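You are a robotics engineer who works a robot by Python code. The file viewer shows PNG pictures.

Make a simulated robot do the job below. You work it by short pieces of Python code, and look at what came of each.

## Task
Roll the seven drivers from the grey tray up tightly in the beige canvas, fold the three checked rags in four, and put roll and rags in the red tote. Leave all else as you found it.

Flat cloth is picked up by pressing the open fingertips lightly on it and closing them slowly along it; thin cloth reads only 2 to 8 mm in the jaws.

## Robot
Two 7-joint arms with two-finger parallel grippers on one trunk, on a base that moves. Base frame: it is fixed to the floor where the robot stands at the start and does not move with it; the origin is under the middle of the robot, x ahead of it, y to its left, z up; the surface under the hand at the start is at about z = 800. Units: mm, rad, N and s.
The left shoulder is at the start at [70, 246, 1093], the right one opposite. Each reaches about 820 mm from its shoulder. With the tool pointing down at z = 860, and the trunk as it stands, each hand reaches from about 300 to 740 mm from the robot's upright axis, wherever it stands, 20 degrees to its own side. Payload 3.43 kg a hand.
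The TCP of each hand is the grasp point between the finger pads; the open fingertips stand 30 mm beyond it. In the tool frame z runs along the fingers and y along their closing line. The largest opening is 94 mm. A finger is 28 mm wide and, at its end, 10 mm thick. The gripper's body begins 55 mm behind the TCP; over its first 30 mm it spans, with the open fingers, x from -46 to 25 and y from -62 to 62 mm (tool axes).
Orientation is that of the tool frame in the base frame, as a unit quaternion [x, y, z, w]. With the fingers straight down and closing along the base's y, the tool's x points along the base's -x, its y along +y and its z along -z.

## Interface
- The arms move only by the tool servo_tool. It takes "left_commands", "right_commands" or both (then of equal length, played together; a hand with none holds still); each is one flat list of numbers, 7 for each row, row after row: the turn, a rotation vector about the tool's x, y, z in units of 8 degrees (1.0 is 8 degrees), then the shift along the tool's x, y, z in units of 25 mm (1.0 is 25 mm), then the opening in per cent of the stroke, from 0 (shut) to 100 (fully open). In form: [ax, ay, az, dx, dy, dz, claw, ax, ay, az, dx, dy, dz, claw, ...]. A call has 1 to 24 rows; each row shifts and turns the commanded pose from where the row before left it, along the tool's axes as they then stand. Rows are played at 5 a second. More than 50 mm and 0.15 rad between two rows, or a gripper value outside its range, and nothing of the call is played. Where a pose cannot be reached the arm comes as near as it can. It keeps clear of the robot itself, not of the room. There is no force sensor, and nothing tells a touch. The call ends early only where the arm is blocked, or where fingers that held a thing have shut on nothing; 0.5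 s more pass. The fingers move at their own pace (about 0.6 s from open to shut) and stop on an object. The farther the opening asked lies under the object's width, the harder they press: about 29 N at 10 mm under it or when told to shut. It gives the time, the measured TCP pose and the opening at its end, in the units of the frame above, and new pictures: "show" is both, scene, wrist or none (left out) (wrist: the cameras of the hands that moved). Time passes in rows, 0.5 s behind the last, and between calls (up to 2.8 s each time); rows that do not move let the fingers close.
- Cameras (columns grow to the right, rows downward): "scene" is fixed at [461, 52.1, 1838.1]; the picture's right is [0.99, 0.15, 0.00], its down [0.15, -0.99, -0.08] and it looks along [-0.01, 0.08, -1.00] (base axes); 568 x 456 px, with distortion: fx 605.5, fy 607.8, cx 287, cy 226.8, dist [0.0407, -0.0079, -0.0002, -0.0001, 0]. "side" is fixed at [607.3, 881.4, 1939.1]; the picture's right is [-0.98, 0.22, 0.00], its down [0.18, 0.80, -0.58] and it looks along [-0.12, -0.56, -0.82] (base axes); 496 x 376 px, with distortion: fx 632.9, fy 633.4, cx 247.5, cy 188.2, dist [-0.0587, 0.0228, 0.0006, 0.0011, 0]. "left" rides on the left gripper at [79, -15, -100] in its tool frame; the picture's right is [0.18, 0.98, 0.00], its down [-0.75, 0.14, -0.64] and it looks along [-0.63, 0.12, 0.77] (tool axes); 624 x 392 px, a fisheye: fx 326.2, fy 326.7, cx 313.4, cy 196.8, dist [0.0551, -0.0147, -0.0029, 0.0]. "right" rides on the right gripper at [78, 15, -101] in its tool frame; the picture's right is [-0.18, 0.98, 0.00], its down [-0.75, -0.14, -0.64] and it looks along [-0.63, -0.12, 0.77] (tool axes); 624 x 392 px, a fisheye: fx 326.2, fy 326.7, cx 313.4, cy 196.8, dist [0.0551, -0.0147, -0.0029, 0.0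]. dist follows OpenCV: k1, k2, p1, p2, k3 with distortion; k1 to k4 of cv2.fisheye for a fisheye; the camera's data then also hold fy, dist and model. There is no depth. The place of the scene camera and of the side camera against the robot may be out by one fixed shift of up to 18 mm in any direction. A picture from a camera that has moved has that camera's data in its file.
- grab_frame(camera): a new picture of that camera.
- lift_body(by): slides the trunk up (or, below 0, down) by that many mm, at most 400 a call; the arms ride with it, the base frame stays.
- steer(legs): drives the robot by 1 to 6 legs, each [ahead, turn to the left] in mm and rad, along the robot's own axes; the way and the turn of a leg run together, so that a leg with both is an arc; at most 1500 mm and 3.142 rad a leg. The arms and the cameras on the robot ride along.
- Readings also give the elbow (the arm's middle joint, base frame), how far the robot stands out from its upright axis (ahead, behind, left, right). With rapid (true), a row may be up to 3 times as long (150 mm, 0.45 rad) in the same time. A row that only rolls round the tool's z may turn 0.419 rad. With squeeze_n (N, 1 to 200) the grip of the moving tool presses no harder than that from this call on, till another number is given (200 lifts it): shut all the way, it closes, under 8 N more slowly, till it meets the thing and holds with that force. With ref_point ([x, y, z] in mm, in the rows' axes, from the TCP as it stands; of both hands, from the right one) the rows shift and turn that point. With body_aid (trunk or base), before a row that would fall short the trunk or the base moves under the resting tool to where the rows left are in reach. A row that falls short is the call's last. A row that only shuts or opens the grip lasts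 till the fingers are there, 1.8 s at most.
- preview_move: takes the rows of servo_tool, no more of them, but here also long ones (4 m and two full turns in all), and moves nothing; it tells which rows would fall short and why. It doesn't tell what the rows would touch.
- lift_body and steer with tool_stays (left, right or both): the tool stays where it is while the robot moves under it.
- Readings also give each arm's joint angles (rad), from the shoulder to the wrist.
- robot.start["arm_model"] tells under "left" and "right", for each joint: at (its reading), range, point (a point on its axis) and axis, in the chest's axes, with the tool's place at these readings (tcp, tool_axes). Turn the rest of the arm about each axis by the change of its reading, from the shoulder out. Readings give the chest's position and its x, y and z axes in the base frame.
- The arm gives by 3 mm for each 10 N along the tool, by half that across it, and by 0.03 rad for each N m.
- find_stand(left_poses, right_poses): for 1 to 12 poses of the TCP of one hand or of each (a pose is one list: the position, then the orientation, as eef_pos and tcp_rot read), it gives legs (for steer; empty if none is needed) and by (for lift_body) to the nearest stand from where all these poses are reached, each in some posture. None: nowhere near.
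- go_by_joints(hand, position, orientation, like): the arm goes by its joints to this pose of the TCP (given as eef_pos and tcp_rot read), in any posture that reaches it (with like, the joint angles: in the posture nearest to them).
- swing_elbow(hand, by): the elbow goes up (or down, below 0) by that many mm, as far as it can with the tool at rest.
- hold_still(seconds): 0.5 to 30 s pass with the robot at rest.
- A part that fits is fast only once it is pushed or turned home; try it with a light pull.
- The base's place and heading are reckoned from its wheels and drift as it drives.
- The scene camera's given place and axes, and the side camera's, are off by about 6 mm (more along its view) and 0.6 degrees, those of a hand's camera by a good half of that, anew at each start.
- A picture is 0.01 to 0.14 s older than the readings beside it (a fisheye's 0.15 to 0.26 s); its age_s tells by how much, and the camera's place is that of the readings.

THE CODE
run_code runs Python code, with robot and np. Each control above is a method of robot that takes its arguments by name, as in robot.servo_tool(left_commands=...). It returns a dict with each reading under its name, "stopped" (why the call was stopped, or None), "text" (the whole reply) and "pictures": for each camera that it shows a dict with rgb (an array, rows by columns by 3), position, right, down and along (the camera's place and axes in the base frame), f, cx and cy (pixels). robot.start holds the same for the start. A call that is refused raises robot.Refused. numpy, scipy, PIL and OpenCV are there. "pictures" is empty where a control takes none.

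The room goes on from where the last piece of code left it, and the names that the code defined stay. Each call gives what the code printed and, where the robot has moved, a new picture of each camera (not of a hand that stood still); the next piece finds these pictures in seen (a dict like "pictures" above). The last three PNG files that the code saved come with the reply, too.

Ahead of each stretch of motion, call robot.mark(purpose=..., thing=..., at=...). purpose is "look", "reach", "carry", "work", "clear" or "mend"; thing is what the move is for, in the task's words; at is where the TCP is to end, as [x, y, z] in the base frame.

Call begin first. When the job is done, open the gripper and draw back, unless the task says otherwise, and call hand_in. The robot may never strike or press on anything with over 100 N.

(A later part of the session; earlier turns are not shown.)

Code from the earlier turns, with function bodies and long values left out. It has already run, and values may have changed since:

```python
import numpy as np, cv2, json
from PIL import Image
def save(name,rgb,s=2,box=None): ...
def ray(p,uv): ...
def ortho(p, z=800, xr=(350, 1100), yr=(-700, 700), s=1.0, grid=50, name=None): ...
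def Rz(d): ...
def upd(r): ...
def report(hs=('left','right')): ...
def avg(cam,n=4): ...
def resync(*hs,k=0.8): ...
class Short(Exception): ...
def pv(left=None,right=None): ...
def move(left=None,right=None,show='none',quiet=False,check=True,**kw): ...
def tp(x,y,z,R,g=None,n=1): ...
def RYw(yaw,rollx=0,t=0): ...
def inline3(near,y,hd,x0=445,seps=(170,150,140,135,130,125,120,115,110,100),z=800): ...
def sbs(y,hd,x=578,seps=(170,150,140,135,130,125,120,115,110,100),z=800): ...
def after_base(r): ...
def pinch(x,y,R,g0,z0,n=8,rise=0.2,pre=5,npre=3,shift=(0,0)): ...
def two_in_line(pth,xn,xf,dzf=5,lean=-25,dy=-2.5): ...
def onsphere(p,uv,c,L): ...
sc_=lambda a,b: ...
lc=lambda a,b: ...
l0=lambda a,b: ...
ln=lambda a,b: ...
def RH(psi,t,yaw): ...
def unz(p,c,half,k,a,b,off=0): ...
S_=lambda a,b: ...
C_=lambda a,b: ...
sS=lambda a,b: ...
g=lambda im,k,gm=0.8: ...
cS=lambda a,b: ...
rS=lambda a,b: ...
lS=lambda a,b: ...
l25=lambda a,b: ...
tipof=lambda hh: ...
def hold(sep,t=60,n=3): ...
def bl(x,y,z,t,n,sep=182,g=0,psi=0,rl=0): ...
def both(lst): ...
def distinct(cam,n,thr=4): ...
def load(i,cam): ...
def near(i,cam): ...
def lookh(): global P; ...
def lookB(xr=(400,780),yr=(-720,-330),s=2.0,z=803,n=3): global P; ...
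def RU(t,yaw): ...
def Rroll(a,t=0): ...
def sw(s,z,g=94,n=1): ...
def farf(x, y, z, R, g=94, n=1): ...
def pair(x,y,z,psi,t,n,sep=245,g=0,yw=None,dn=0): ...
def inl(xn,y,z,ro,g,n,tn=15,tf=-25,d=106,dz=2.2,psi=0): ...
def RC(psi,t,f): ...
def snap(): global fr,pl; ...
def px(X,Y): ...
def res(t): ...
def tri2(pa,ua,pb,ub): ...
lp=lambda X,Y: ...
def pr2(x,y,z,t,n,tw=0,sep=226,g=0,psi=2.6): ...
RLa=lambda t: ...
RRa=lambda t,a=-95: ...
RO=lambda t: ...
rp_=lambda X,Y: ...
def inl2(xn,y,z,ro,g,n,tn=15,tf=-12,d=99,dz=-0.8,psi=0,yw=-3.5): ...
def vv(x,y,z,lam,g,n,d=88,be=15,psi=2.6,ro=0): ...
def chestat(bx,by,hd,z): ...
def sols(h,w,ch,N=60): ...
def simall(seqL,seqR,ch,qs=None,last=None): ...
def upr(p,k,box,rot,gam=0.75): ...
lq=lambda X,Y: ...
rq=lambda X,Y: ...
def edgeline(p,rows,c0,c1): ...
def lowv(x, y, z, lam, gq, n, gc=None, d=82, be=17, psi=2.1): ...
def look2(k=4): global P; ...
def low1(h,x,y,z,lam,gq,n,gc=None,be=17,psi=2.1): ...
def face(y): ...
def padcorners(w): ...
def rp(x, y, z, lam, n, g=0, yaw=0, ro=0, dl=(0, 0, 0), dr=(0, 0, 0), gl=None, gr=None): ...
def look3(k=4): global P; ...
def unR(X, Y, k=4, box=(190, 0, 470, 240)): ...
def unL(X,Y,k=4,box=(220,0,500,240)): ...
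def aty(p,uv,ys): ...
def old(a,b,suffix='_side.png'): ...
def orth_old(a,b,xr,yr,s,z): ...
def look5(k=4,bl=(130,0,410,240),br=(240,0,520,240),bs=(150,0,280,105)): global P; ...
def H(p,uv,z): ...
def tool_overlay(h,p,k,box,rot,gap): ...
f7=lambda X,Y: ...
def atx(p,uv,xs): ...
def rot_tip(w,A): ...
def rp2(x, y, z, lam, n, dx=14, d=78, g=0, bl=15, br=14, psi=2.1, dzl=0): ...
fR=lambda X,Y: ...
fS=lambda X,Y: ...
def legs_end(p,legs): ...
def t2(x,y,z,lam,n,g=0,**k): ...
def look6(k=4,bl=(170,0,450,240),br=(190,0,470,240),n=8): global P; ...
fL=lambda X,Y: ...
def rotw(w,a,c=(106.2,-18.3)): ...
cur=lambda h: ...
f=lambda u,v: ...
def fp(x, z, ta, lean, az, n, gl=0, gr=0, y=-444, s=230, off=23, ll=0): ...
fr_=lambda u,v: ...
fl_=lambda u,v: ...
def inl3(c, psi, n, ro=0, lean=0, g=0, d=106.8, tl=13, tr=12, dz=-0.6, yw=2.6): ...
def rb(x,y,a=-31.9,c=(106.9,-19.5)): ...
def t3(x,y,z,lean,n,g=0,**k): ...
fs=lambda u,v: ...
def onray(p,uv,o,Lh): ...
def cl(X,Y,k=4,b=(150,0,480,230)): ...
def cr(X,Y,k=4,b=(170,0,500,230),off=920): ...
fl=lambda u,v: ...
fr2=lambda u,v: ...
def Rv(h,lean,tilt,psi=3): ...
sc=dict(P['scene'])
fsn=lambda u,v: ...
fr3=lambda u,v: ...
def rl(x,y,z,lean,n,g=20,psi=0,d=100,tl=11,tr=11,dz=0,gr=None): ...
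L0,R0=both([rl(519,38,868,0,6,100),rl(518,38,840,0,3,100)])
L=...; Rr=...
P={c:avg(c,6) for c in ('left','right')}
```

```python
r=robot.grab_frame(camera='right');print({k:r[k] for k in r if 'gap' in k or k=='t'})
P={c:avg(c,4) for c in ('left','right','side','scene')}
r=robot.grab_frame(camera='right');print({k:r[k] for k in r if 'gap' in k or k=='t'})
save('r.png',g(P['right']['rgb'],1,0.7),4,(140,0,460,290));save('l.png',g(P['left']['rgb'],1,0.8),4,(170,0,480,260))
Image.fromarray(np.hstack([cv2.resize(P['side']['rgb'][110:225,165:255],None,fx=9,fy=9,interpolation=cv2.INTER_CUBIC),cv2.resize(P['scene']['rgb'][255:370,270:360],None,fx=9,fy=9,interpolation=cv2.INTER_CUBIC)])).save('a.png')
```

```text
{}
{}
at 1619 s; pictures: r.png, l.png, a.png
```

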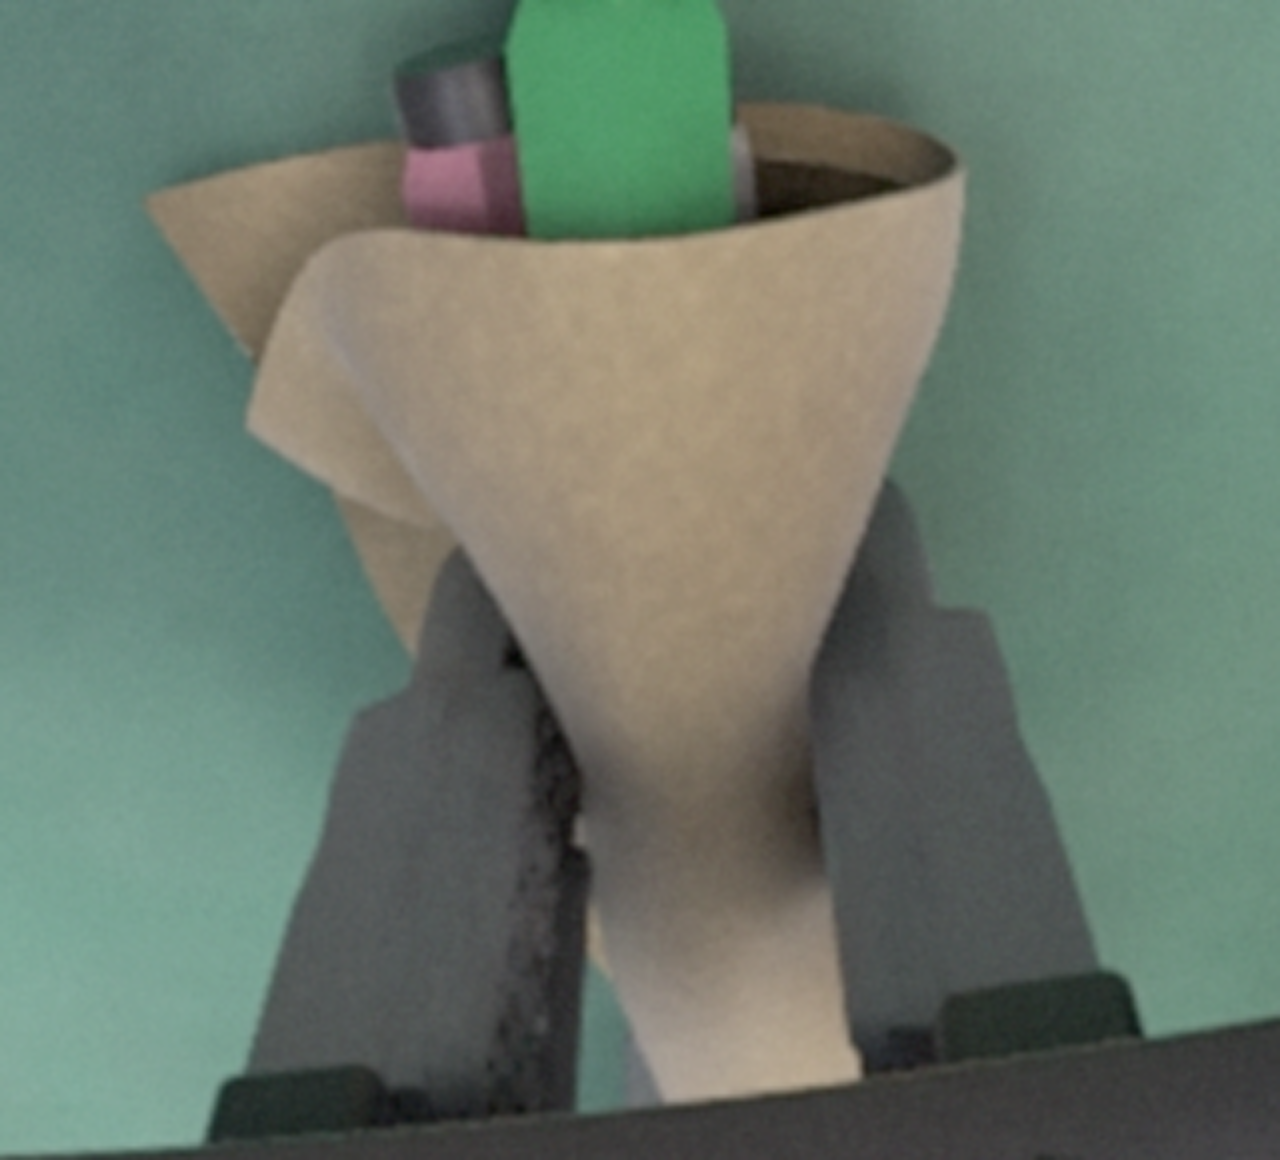

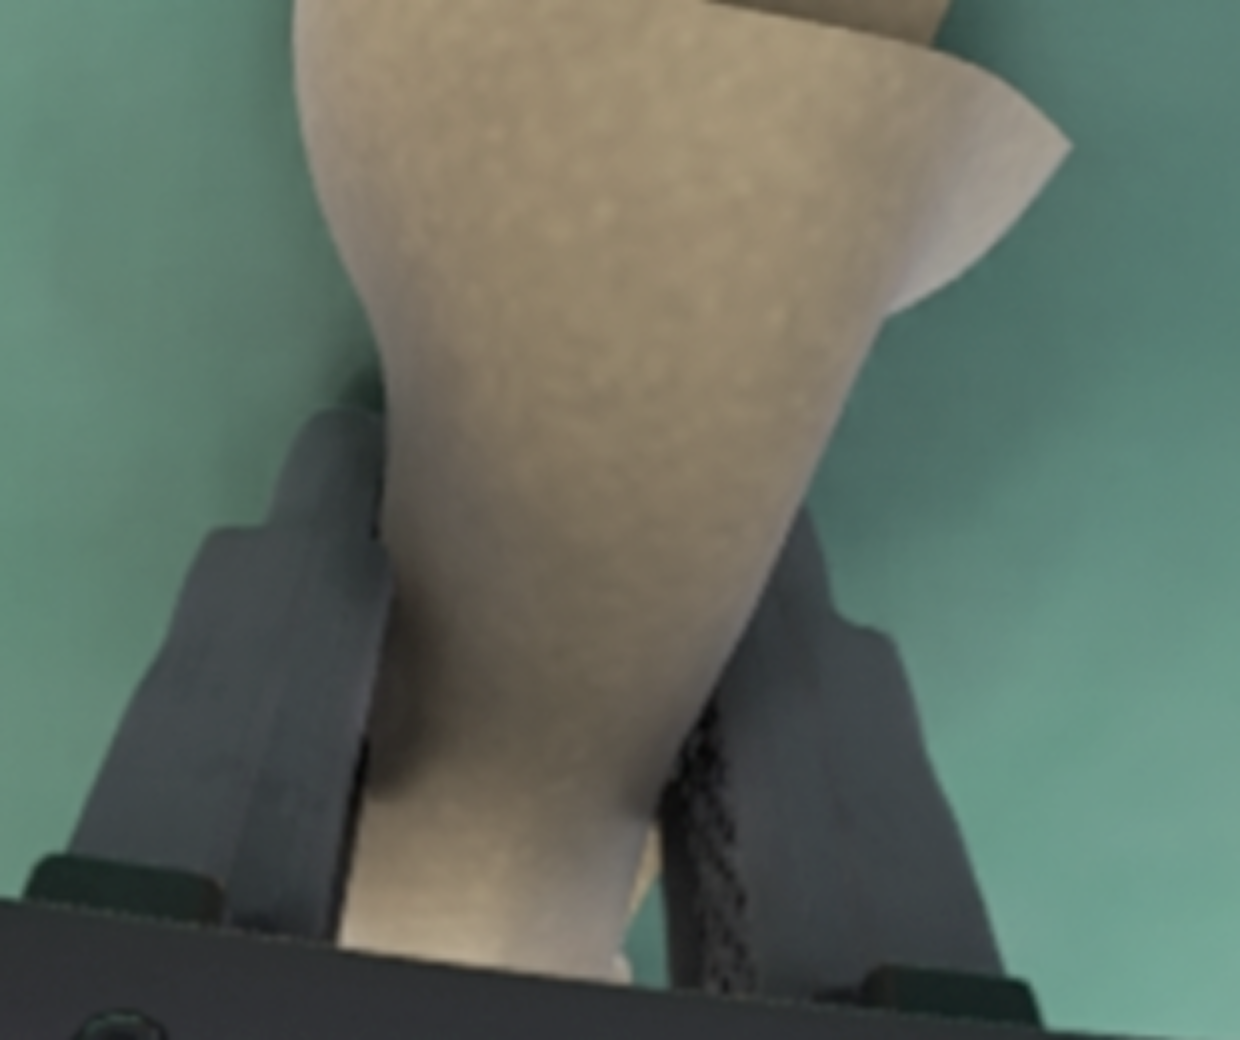

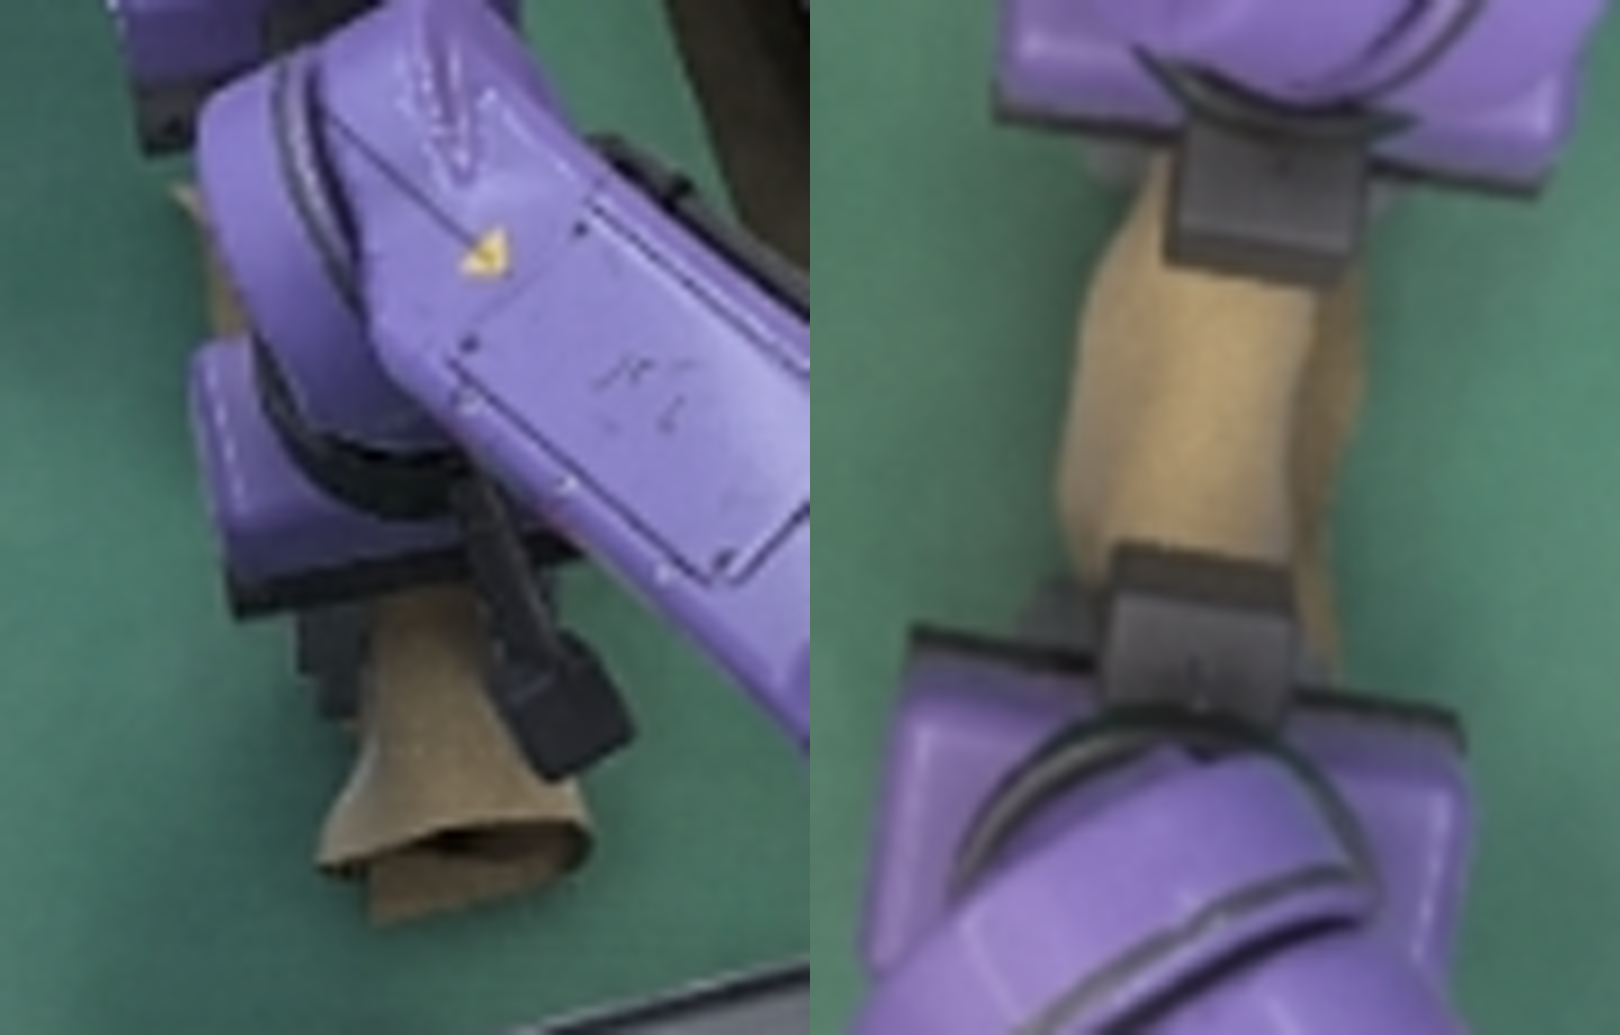

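```python
r=robot.hold_still(seconds=0.5);upd(r);report()
P={c:avg(c,6) for c in ('left','right')}
p=P['right'];print(p['position'])
f4=lambda u,v:(140+u/4-0.5,v/4-0.5)
def dist_by_width(p,a,b,D):
    ra,rb_=ray(p,np.array([a,b],float));ra/=np.linalg.norm(ra);rb_/=np.linalg.norm(rb_);an=np.arccos(ra@rb_);m=(ra+rb_)/np.linalg.norm(ra+rb_);return np.round(p['position']+m*D/2/np.sin(an/2),1)
for D in (16,18,20): print(D,'green at chamfer',dist_by_width(p,f4(505,55),f4(730,40),D),'at canvas edge',dist_by_width(p,f4(527,235),f4(733,225),D))
print('pink cap',H(p,f4(450,55),811),'pink cap/handle',H(p,f4(450,145),815),'canvas bottom edge',H(p,f4(800,105),802),H(p,f4(147,203),802))
for z in (835,845,855): print('canvas top edge',z,H(p,f4(620,240),z))
st=robot.start['pictures']['scene'];save('a.png',st['rgb'],7,(270,75,450,220))
save('r.png',g(P['right']['rgb'],1,0.7),6,(170,0,400,130))
```

```text
left pos [515.2  91.1 834.2] err [-0.3  0.4 -0.2] angerr 0.006 gap 33.4 q [2.072, 0.681, 1.068, 2.112, -0.897, -1.25, -0.049] elbow [373.0, 413.0, 1123.0]
right pos [514.8 -20.5 834.5] err [-0.7  0.2  0.1] angerr 0.001 gap 28.8 q [1.19, 0.602, 1.939, 2.103, 0.7, 2.033, 2.396] elbow [464.0, -378.0, 935.0]
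[ 498.40201146 -114.73079154  914.78431877]
16 green at chamfer [506.6 -83.8 820.8] at canvas edge [509.  -68.8 820.4]
18 green at chamfer [507.6 -79.9 809. ] at canvas edge [510.3 -63.1 808.6]
20 green at chamfer [508.7 -76.  797.3] at canvas edge [511.6 -57.3 796.8]
pink cap [520.0, -83.0, 811.0] pink cap/handle [522.0, -77.0, 815.0] canvas bottom edge [494.0, -69.0, 802.0] [554.0, -75.0, 802.0]
canvas top edge 835 [508.0, -75.0, 835.0]
canvas top edge 845 [507.0, -80.0, 845.0]
canvas top edge 855 [506.0, -85.0, 855.0]
at 1620 s; pictures: scene, side, a.png, r.png
```

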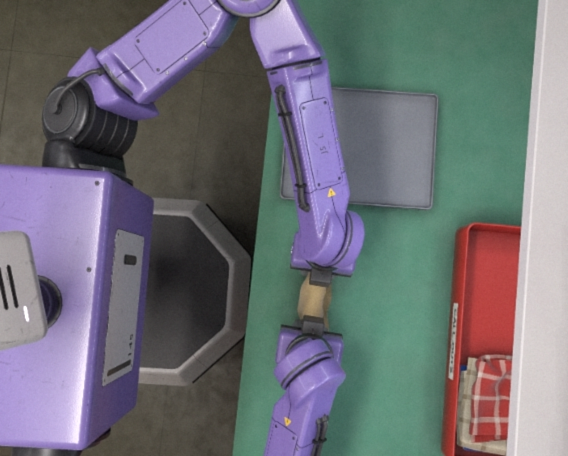

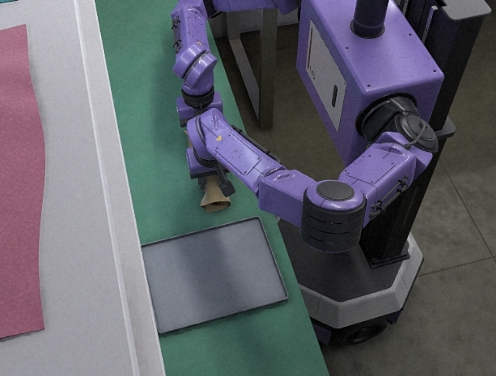

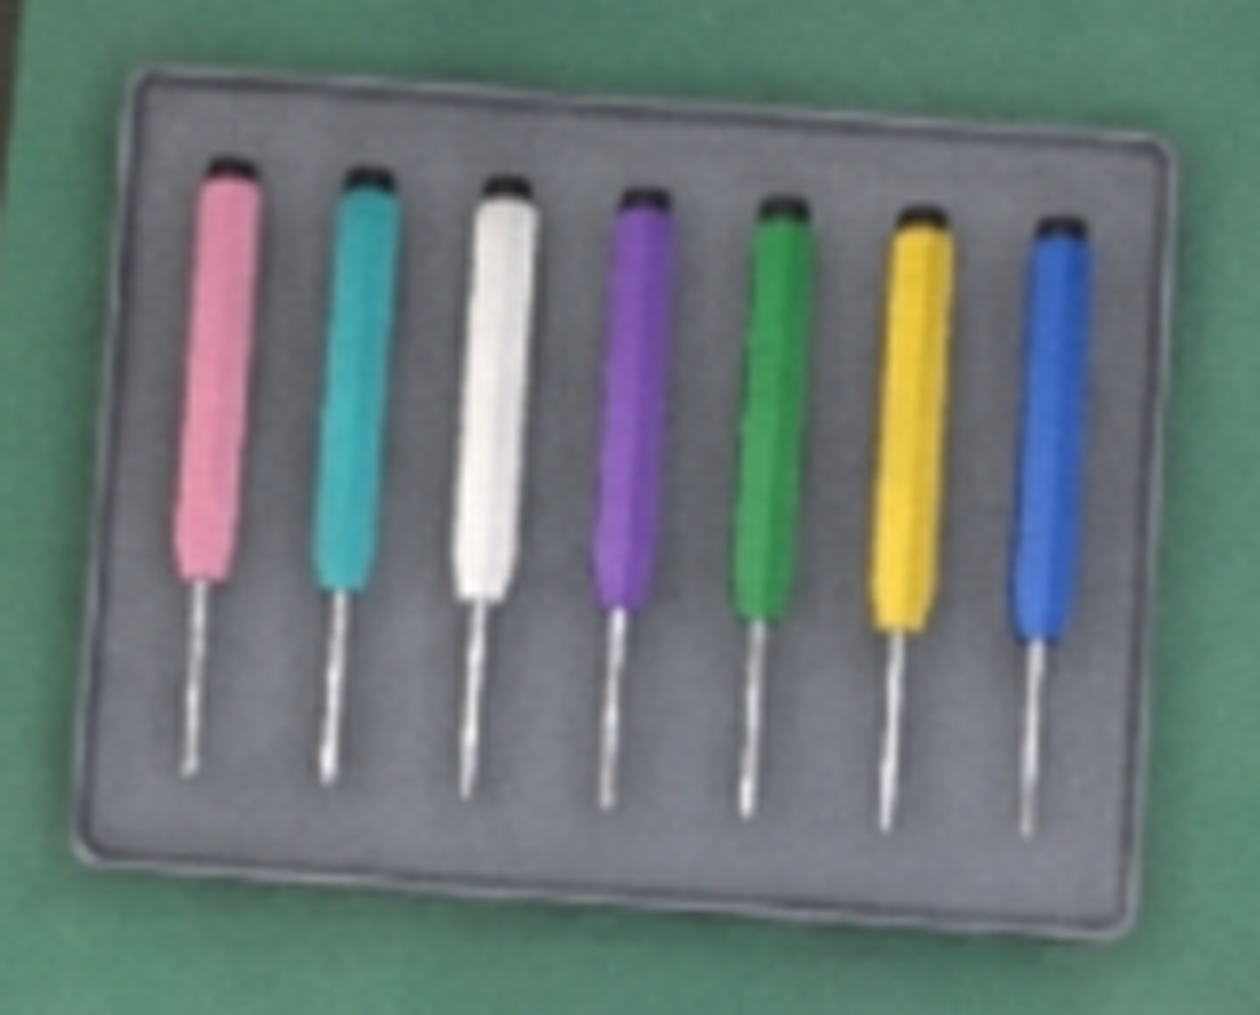

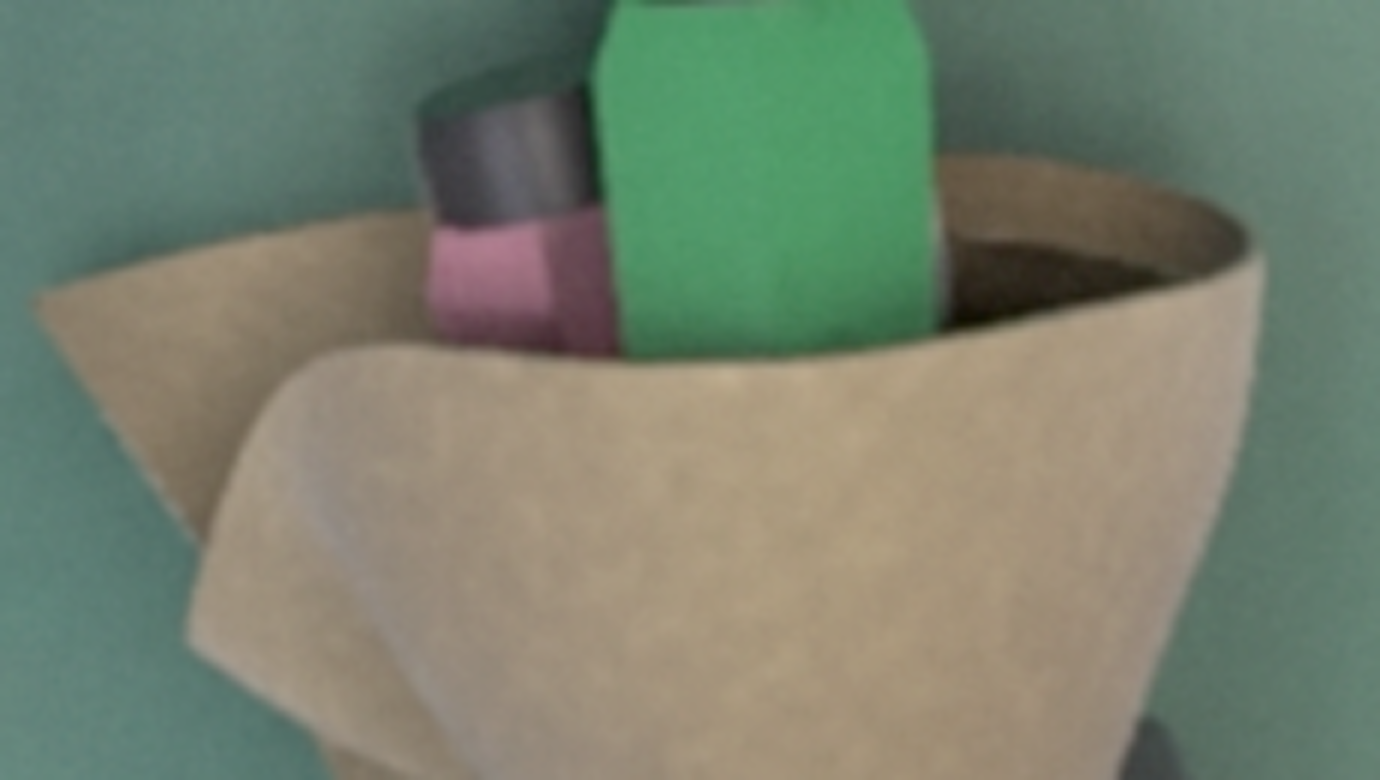

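```python
robot.mark(purpose='carry',thing='beige canvas roll',at=[540,100,910])
L,Rr=both([rl(515.5,35,811,0,3,20),rl(518,35,824,1,3,20)])
try: move(left=L,right=Rr,squeeze_n=5)
except Short as ex: print(ex)
P={c:avg(c,4) for c in ('left','right','side')}
Image.fromarray(np.vstack([g(P['left']['rgb'][0:260,130:490],1,0.85),g(P['right']['rgb'][0:260,130:490],1,0.7)])).resize((1080,1560),Image.BICUBIC).save('a.png');save('s.png',P['side']['rgb'],10,(165,130,255,225))
```

```text
rows 6 t 1621.5
left pos [517.7  91.6 852.6] err [ 0.2  0.9 -0.8] angerr 0.007 gap 31.7 q [2.096, 0.695, 1.1, 2.11, -0.853, -1.295, -0.04] elbow [368.0, 416.0, 1128.0]
right pos [517.8 -21.  853.2] err [ 0.3 -0.3 -0.2] angerr 0.008 gap 22.9 q [1.23, 0.599, 1.957, 2.108, 0.712, 2.061, 2.396] elbow [467.0, -377.0, 945.0]
at 1621 s; pictures: scene, right, left, side, a.png, s.png
```

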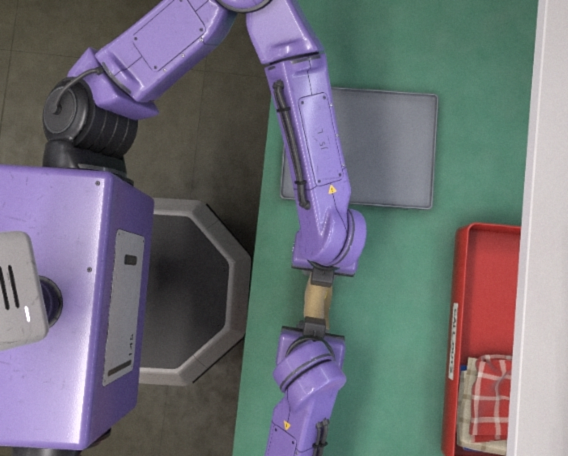

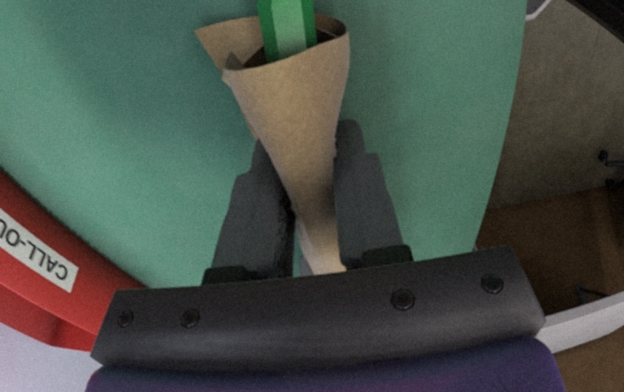

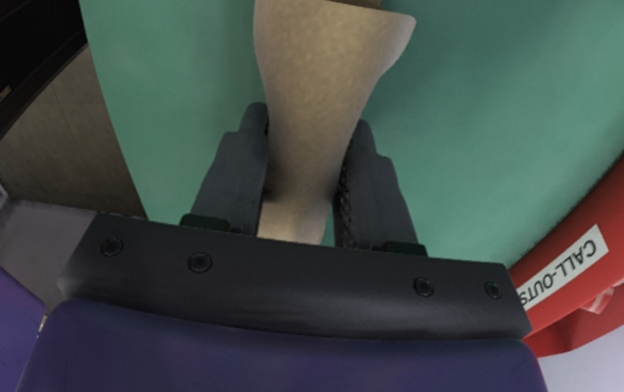

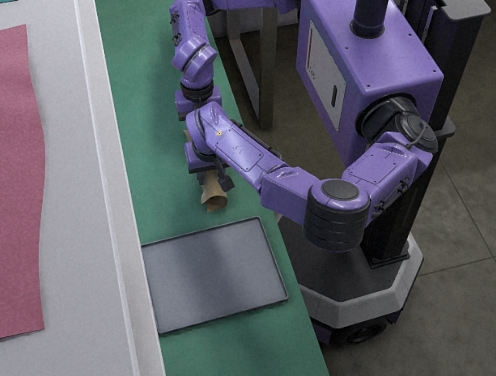

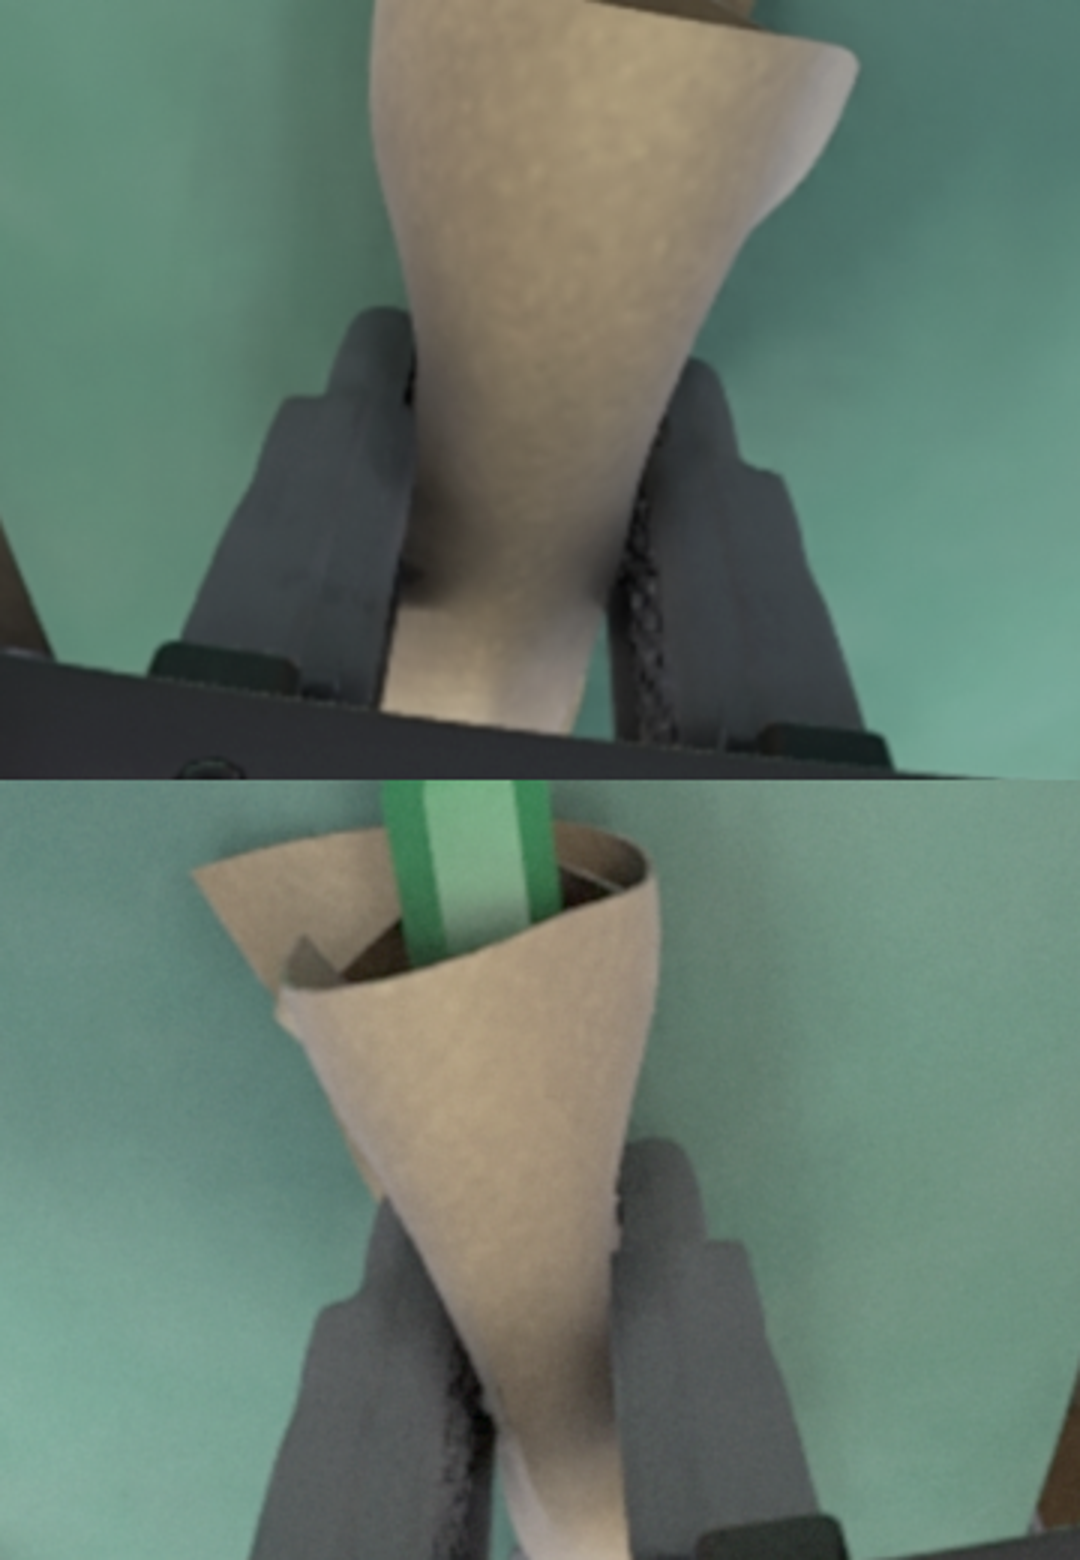

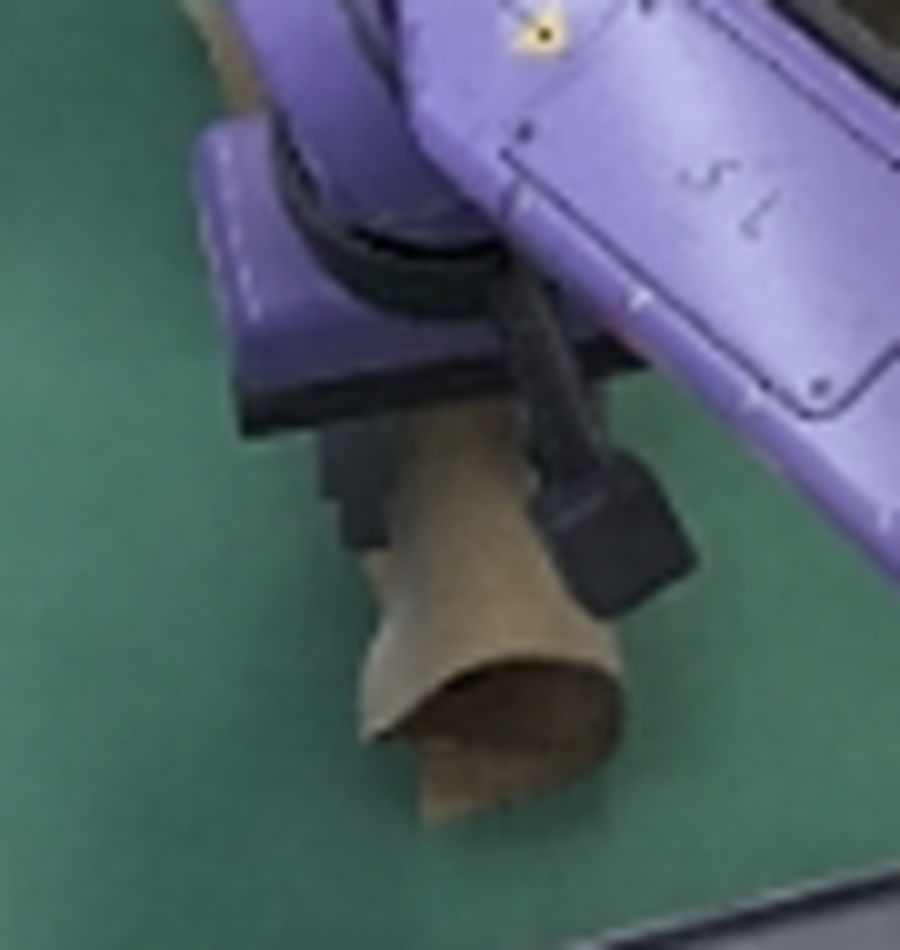

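```python
P={c:avg(c,8) for c in ('left','right','side','scene')}
p=P['right'];print(p['position'])
f3=lambda u,v:(130+u/3-0.5,(v-780)/3-0.5)
for D in (15,16): print(D,'green top of picture',dist_by_width(p,f3(383,785),f3(551,783),D),'at canvas edge',dist_by_width(p,f3(410,950),f3(562,905),D))
print('tail corner',H(p,f3(192,875),802),'tail edge',H(p,f3(560,822),802))
for z in (840,850,860,870): print('canvas top edge',z,H(p,f3(480,950),z))
save('r.png',g(P['right']['rgb'],1,0.55),8,(180,0,380,140))
save('a.png',P['scene']['rgb'],10,(270,255,360,375));save('l.png',g(P['left']['rgb'],1,0.7),6,(230,0,440,150))
```

```text
[ 499.38396825 -115.41683478  932.97146129]
15 green top of picture [510.8 -89.1 843. ] at canvas edge [512.2 -75.5 845.5]
16 green top of picture [511.6 -87.3 837. ] at canvas edge [513.  -72.9 839.7]
tail corner [557.0, -74.0, 802.0] tail edge [505.0, -69.0, 802.0]
canvas top edge 840 [514.0, -71.0, 840.0]
canvas top edge 850 [513.0, -75.0, 850.0]
canvas top edge 860 [511.0, -80.0, 860.0]
canvas top edge 870 [509.0, -85.0, 870.0]
at 1621 s; pictures: r.png, a.png, l.png
```

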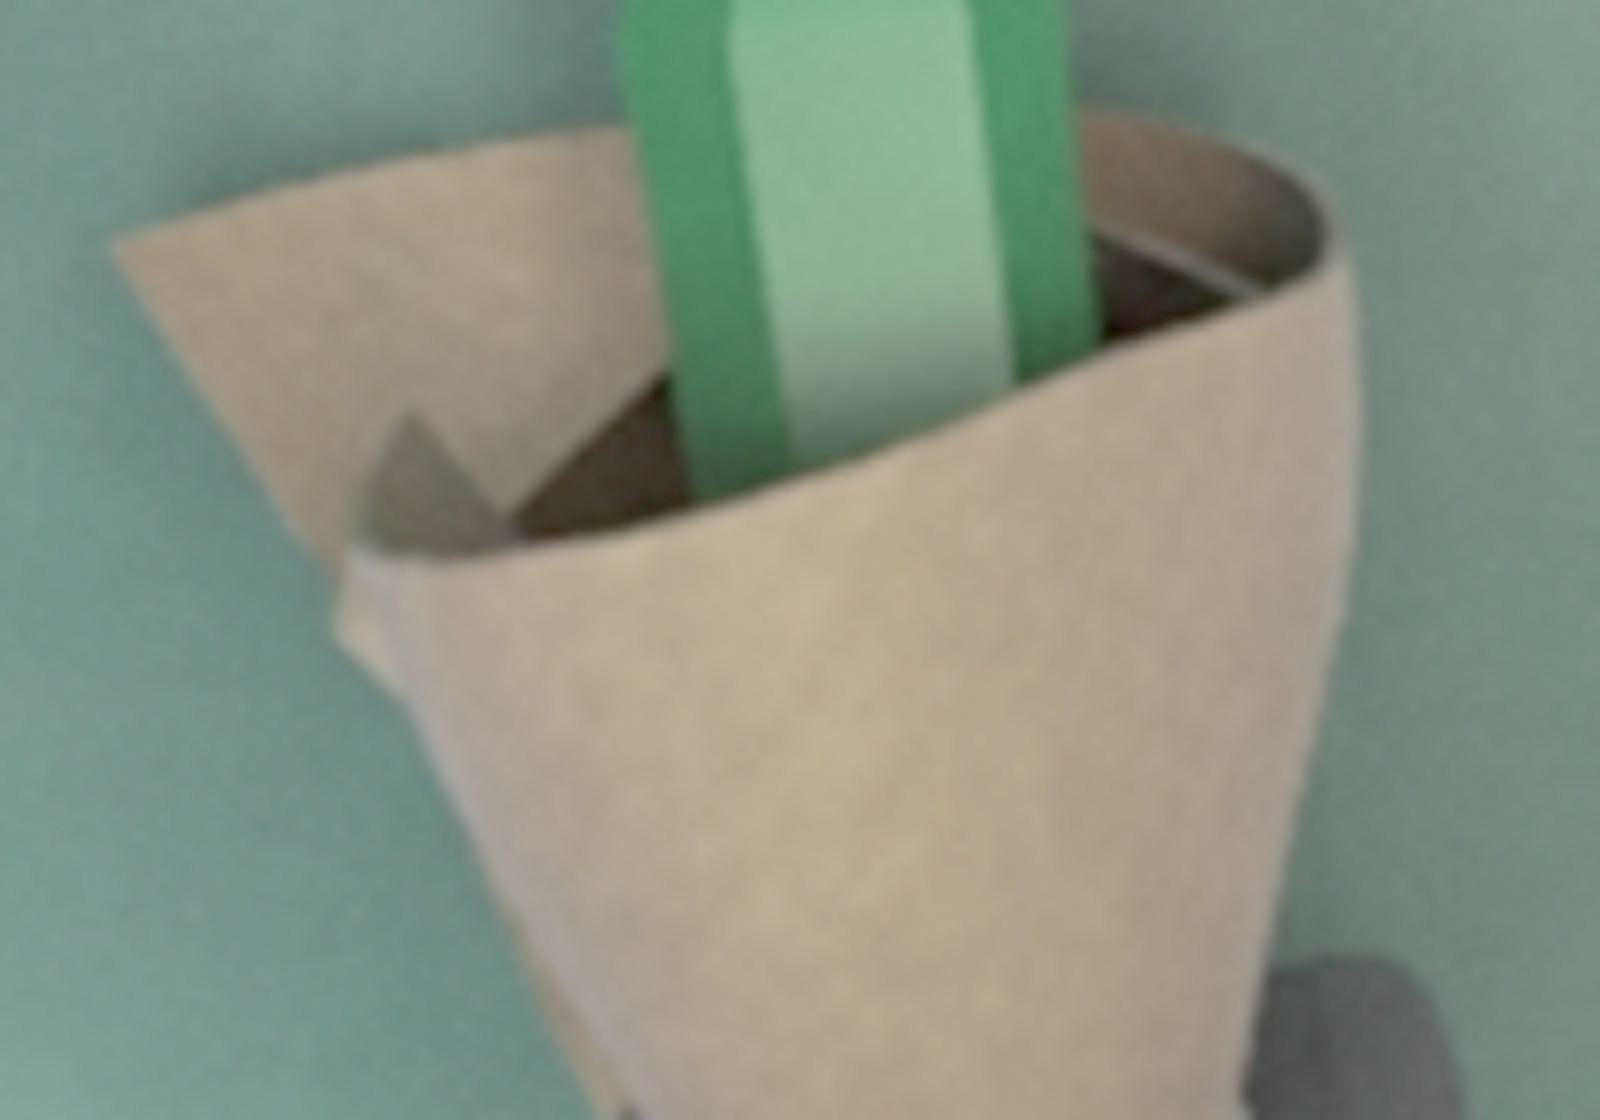

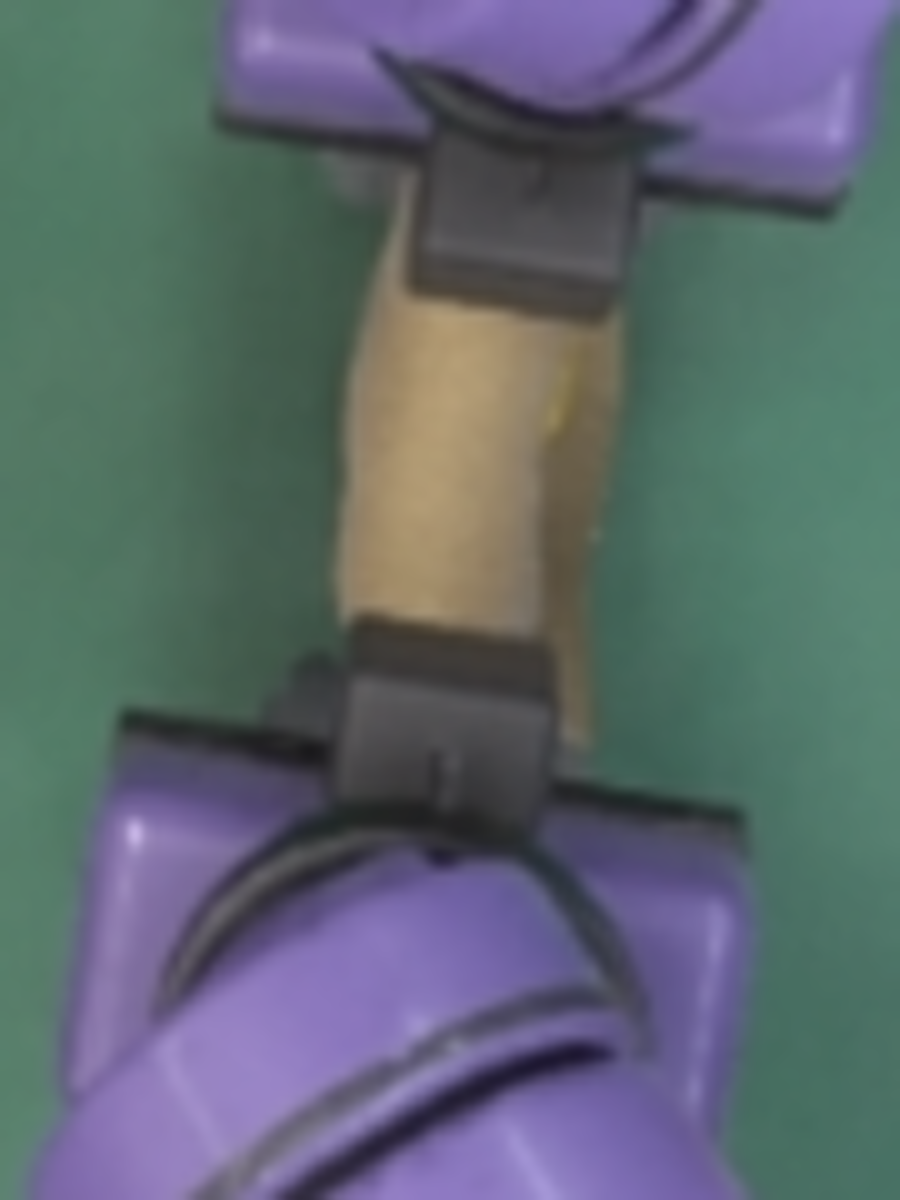

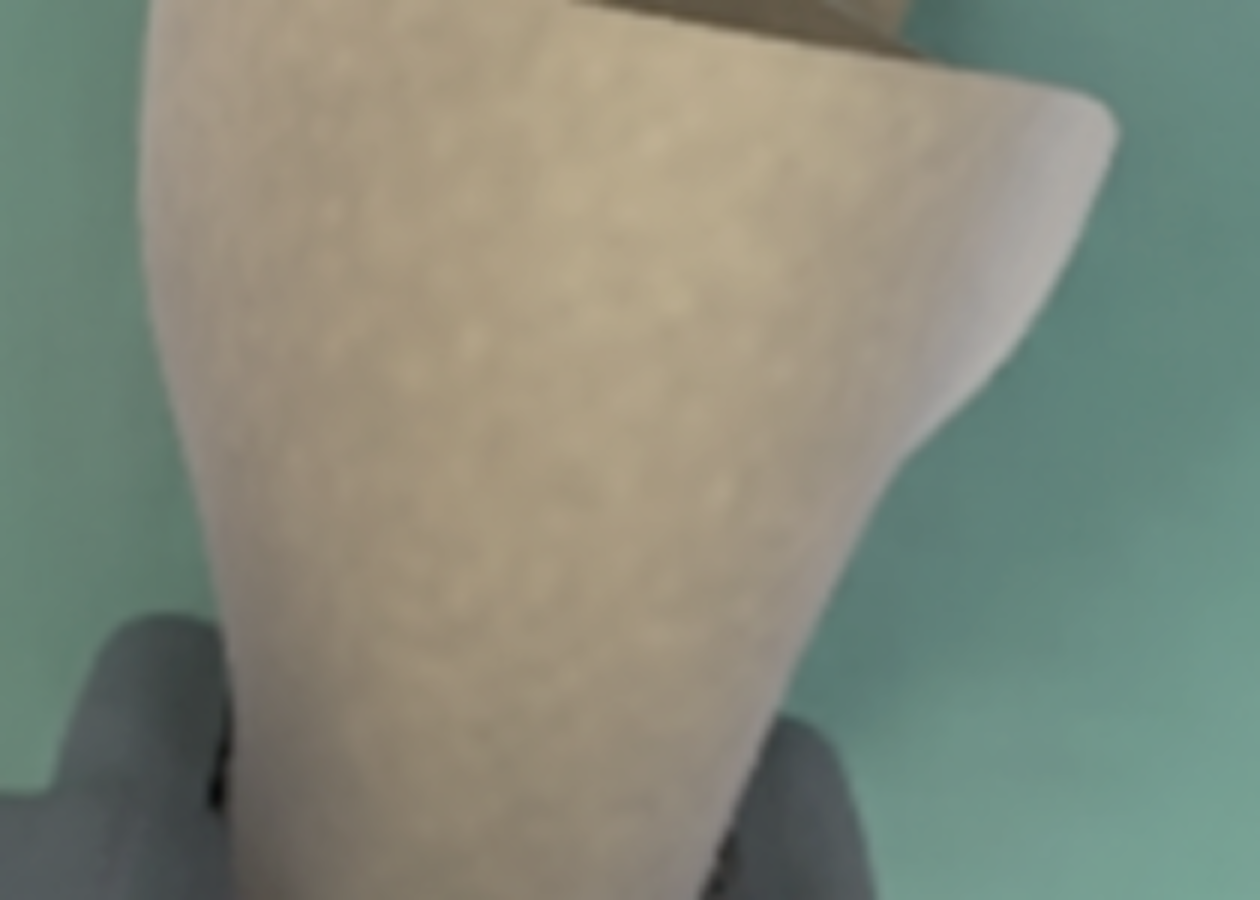

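```python
L,Rr=both([rl(522,36,842,3,3,20),rl(532,38,866,6,4,20)])
try: move(left=L,right=Rr,squeeze_n=5)
except Short as ex: print(ex)
P={c:avg(c,4) for c in ('left','right','side')}
Image.fromarray(np.vstack([g(P['left']['rgb'][0:260,130:490],1,0.85),g(P['right']['rgb'][0:260,130:490],1,0.7)])).resize((1080,1560),Image.BICUBIC).save('a.png');save('s.png',P['side']['rgb'],10,(150,110,250,225))
```

```text
STOPPED stopped in row 6 (right hand): the held thing left the tool; the commanded pose is now the measured one
t: 1623.1
left_eef_pos: [526.0, 93.2, 885.7]
left_tcp_rot: [0.705, 0.702, -0.037, 0.098]
left_finger_gap: 21.1
left_joint angles: [2.173, 0.716, 1.121, 2.119, -0.834, -1.316, -0.037]
left_elbow: [356.0, 419.0, 1143.0]
right_eef_pos: [526.6, -18.3, 886.1]
right_tcp_rot: [0.707, -0.7, -0.038, -0.096]
right_finger_gap: 19.5
right_joint angles: [1.321, 0.579, 1.965, 2.094, 0.716, 2.107, 2.375]
right_elbow: [476.0, -371.0, 967.0]
left joints allow a turn about the tool's z of: [3.84, -4.363]
right joints allow a turn about the tool's z of: [1.222, -5.585]
trunk travel left (down, up): [-600.0, 240.0]
robot x, y, heading: [121.3, -19.3, 0.089]
stands out: [460.0, 270.0, 490.0, 450.0]
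chest position: [121.6, -18.6, 1019.7]
chest axes: [[0.9962, 0.0868, -0.0003], [-0.0868, 0.9962, 0.0001], [0.0003, -0.0001, 1.0]]
stopped in row 6 (right hand): the held thing left the tool; the commanded pose is now the measured one
stopped
at 1624 s; pictures: scene, right, left, side, a.png, s.png
```

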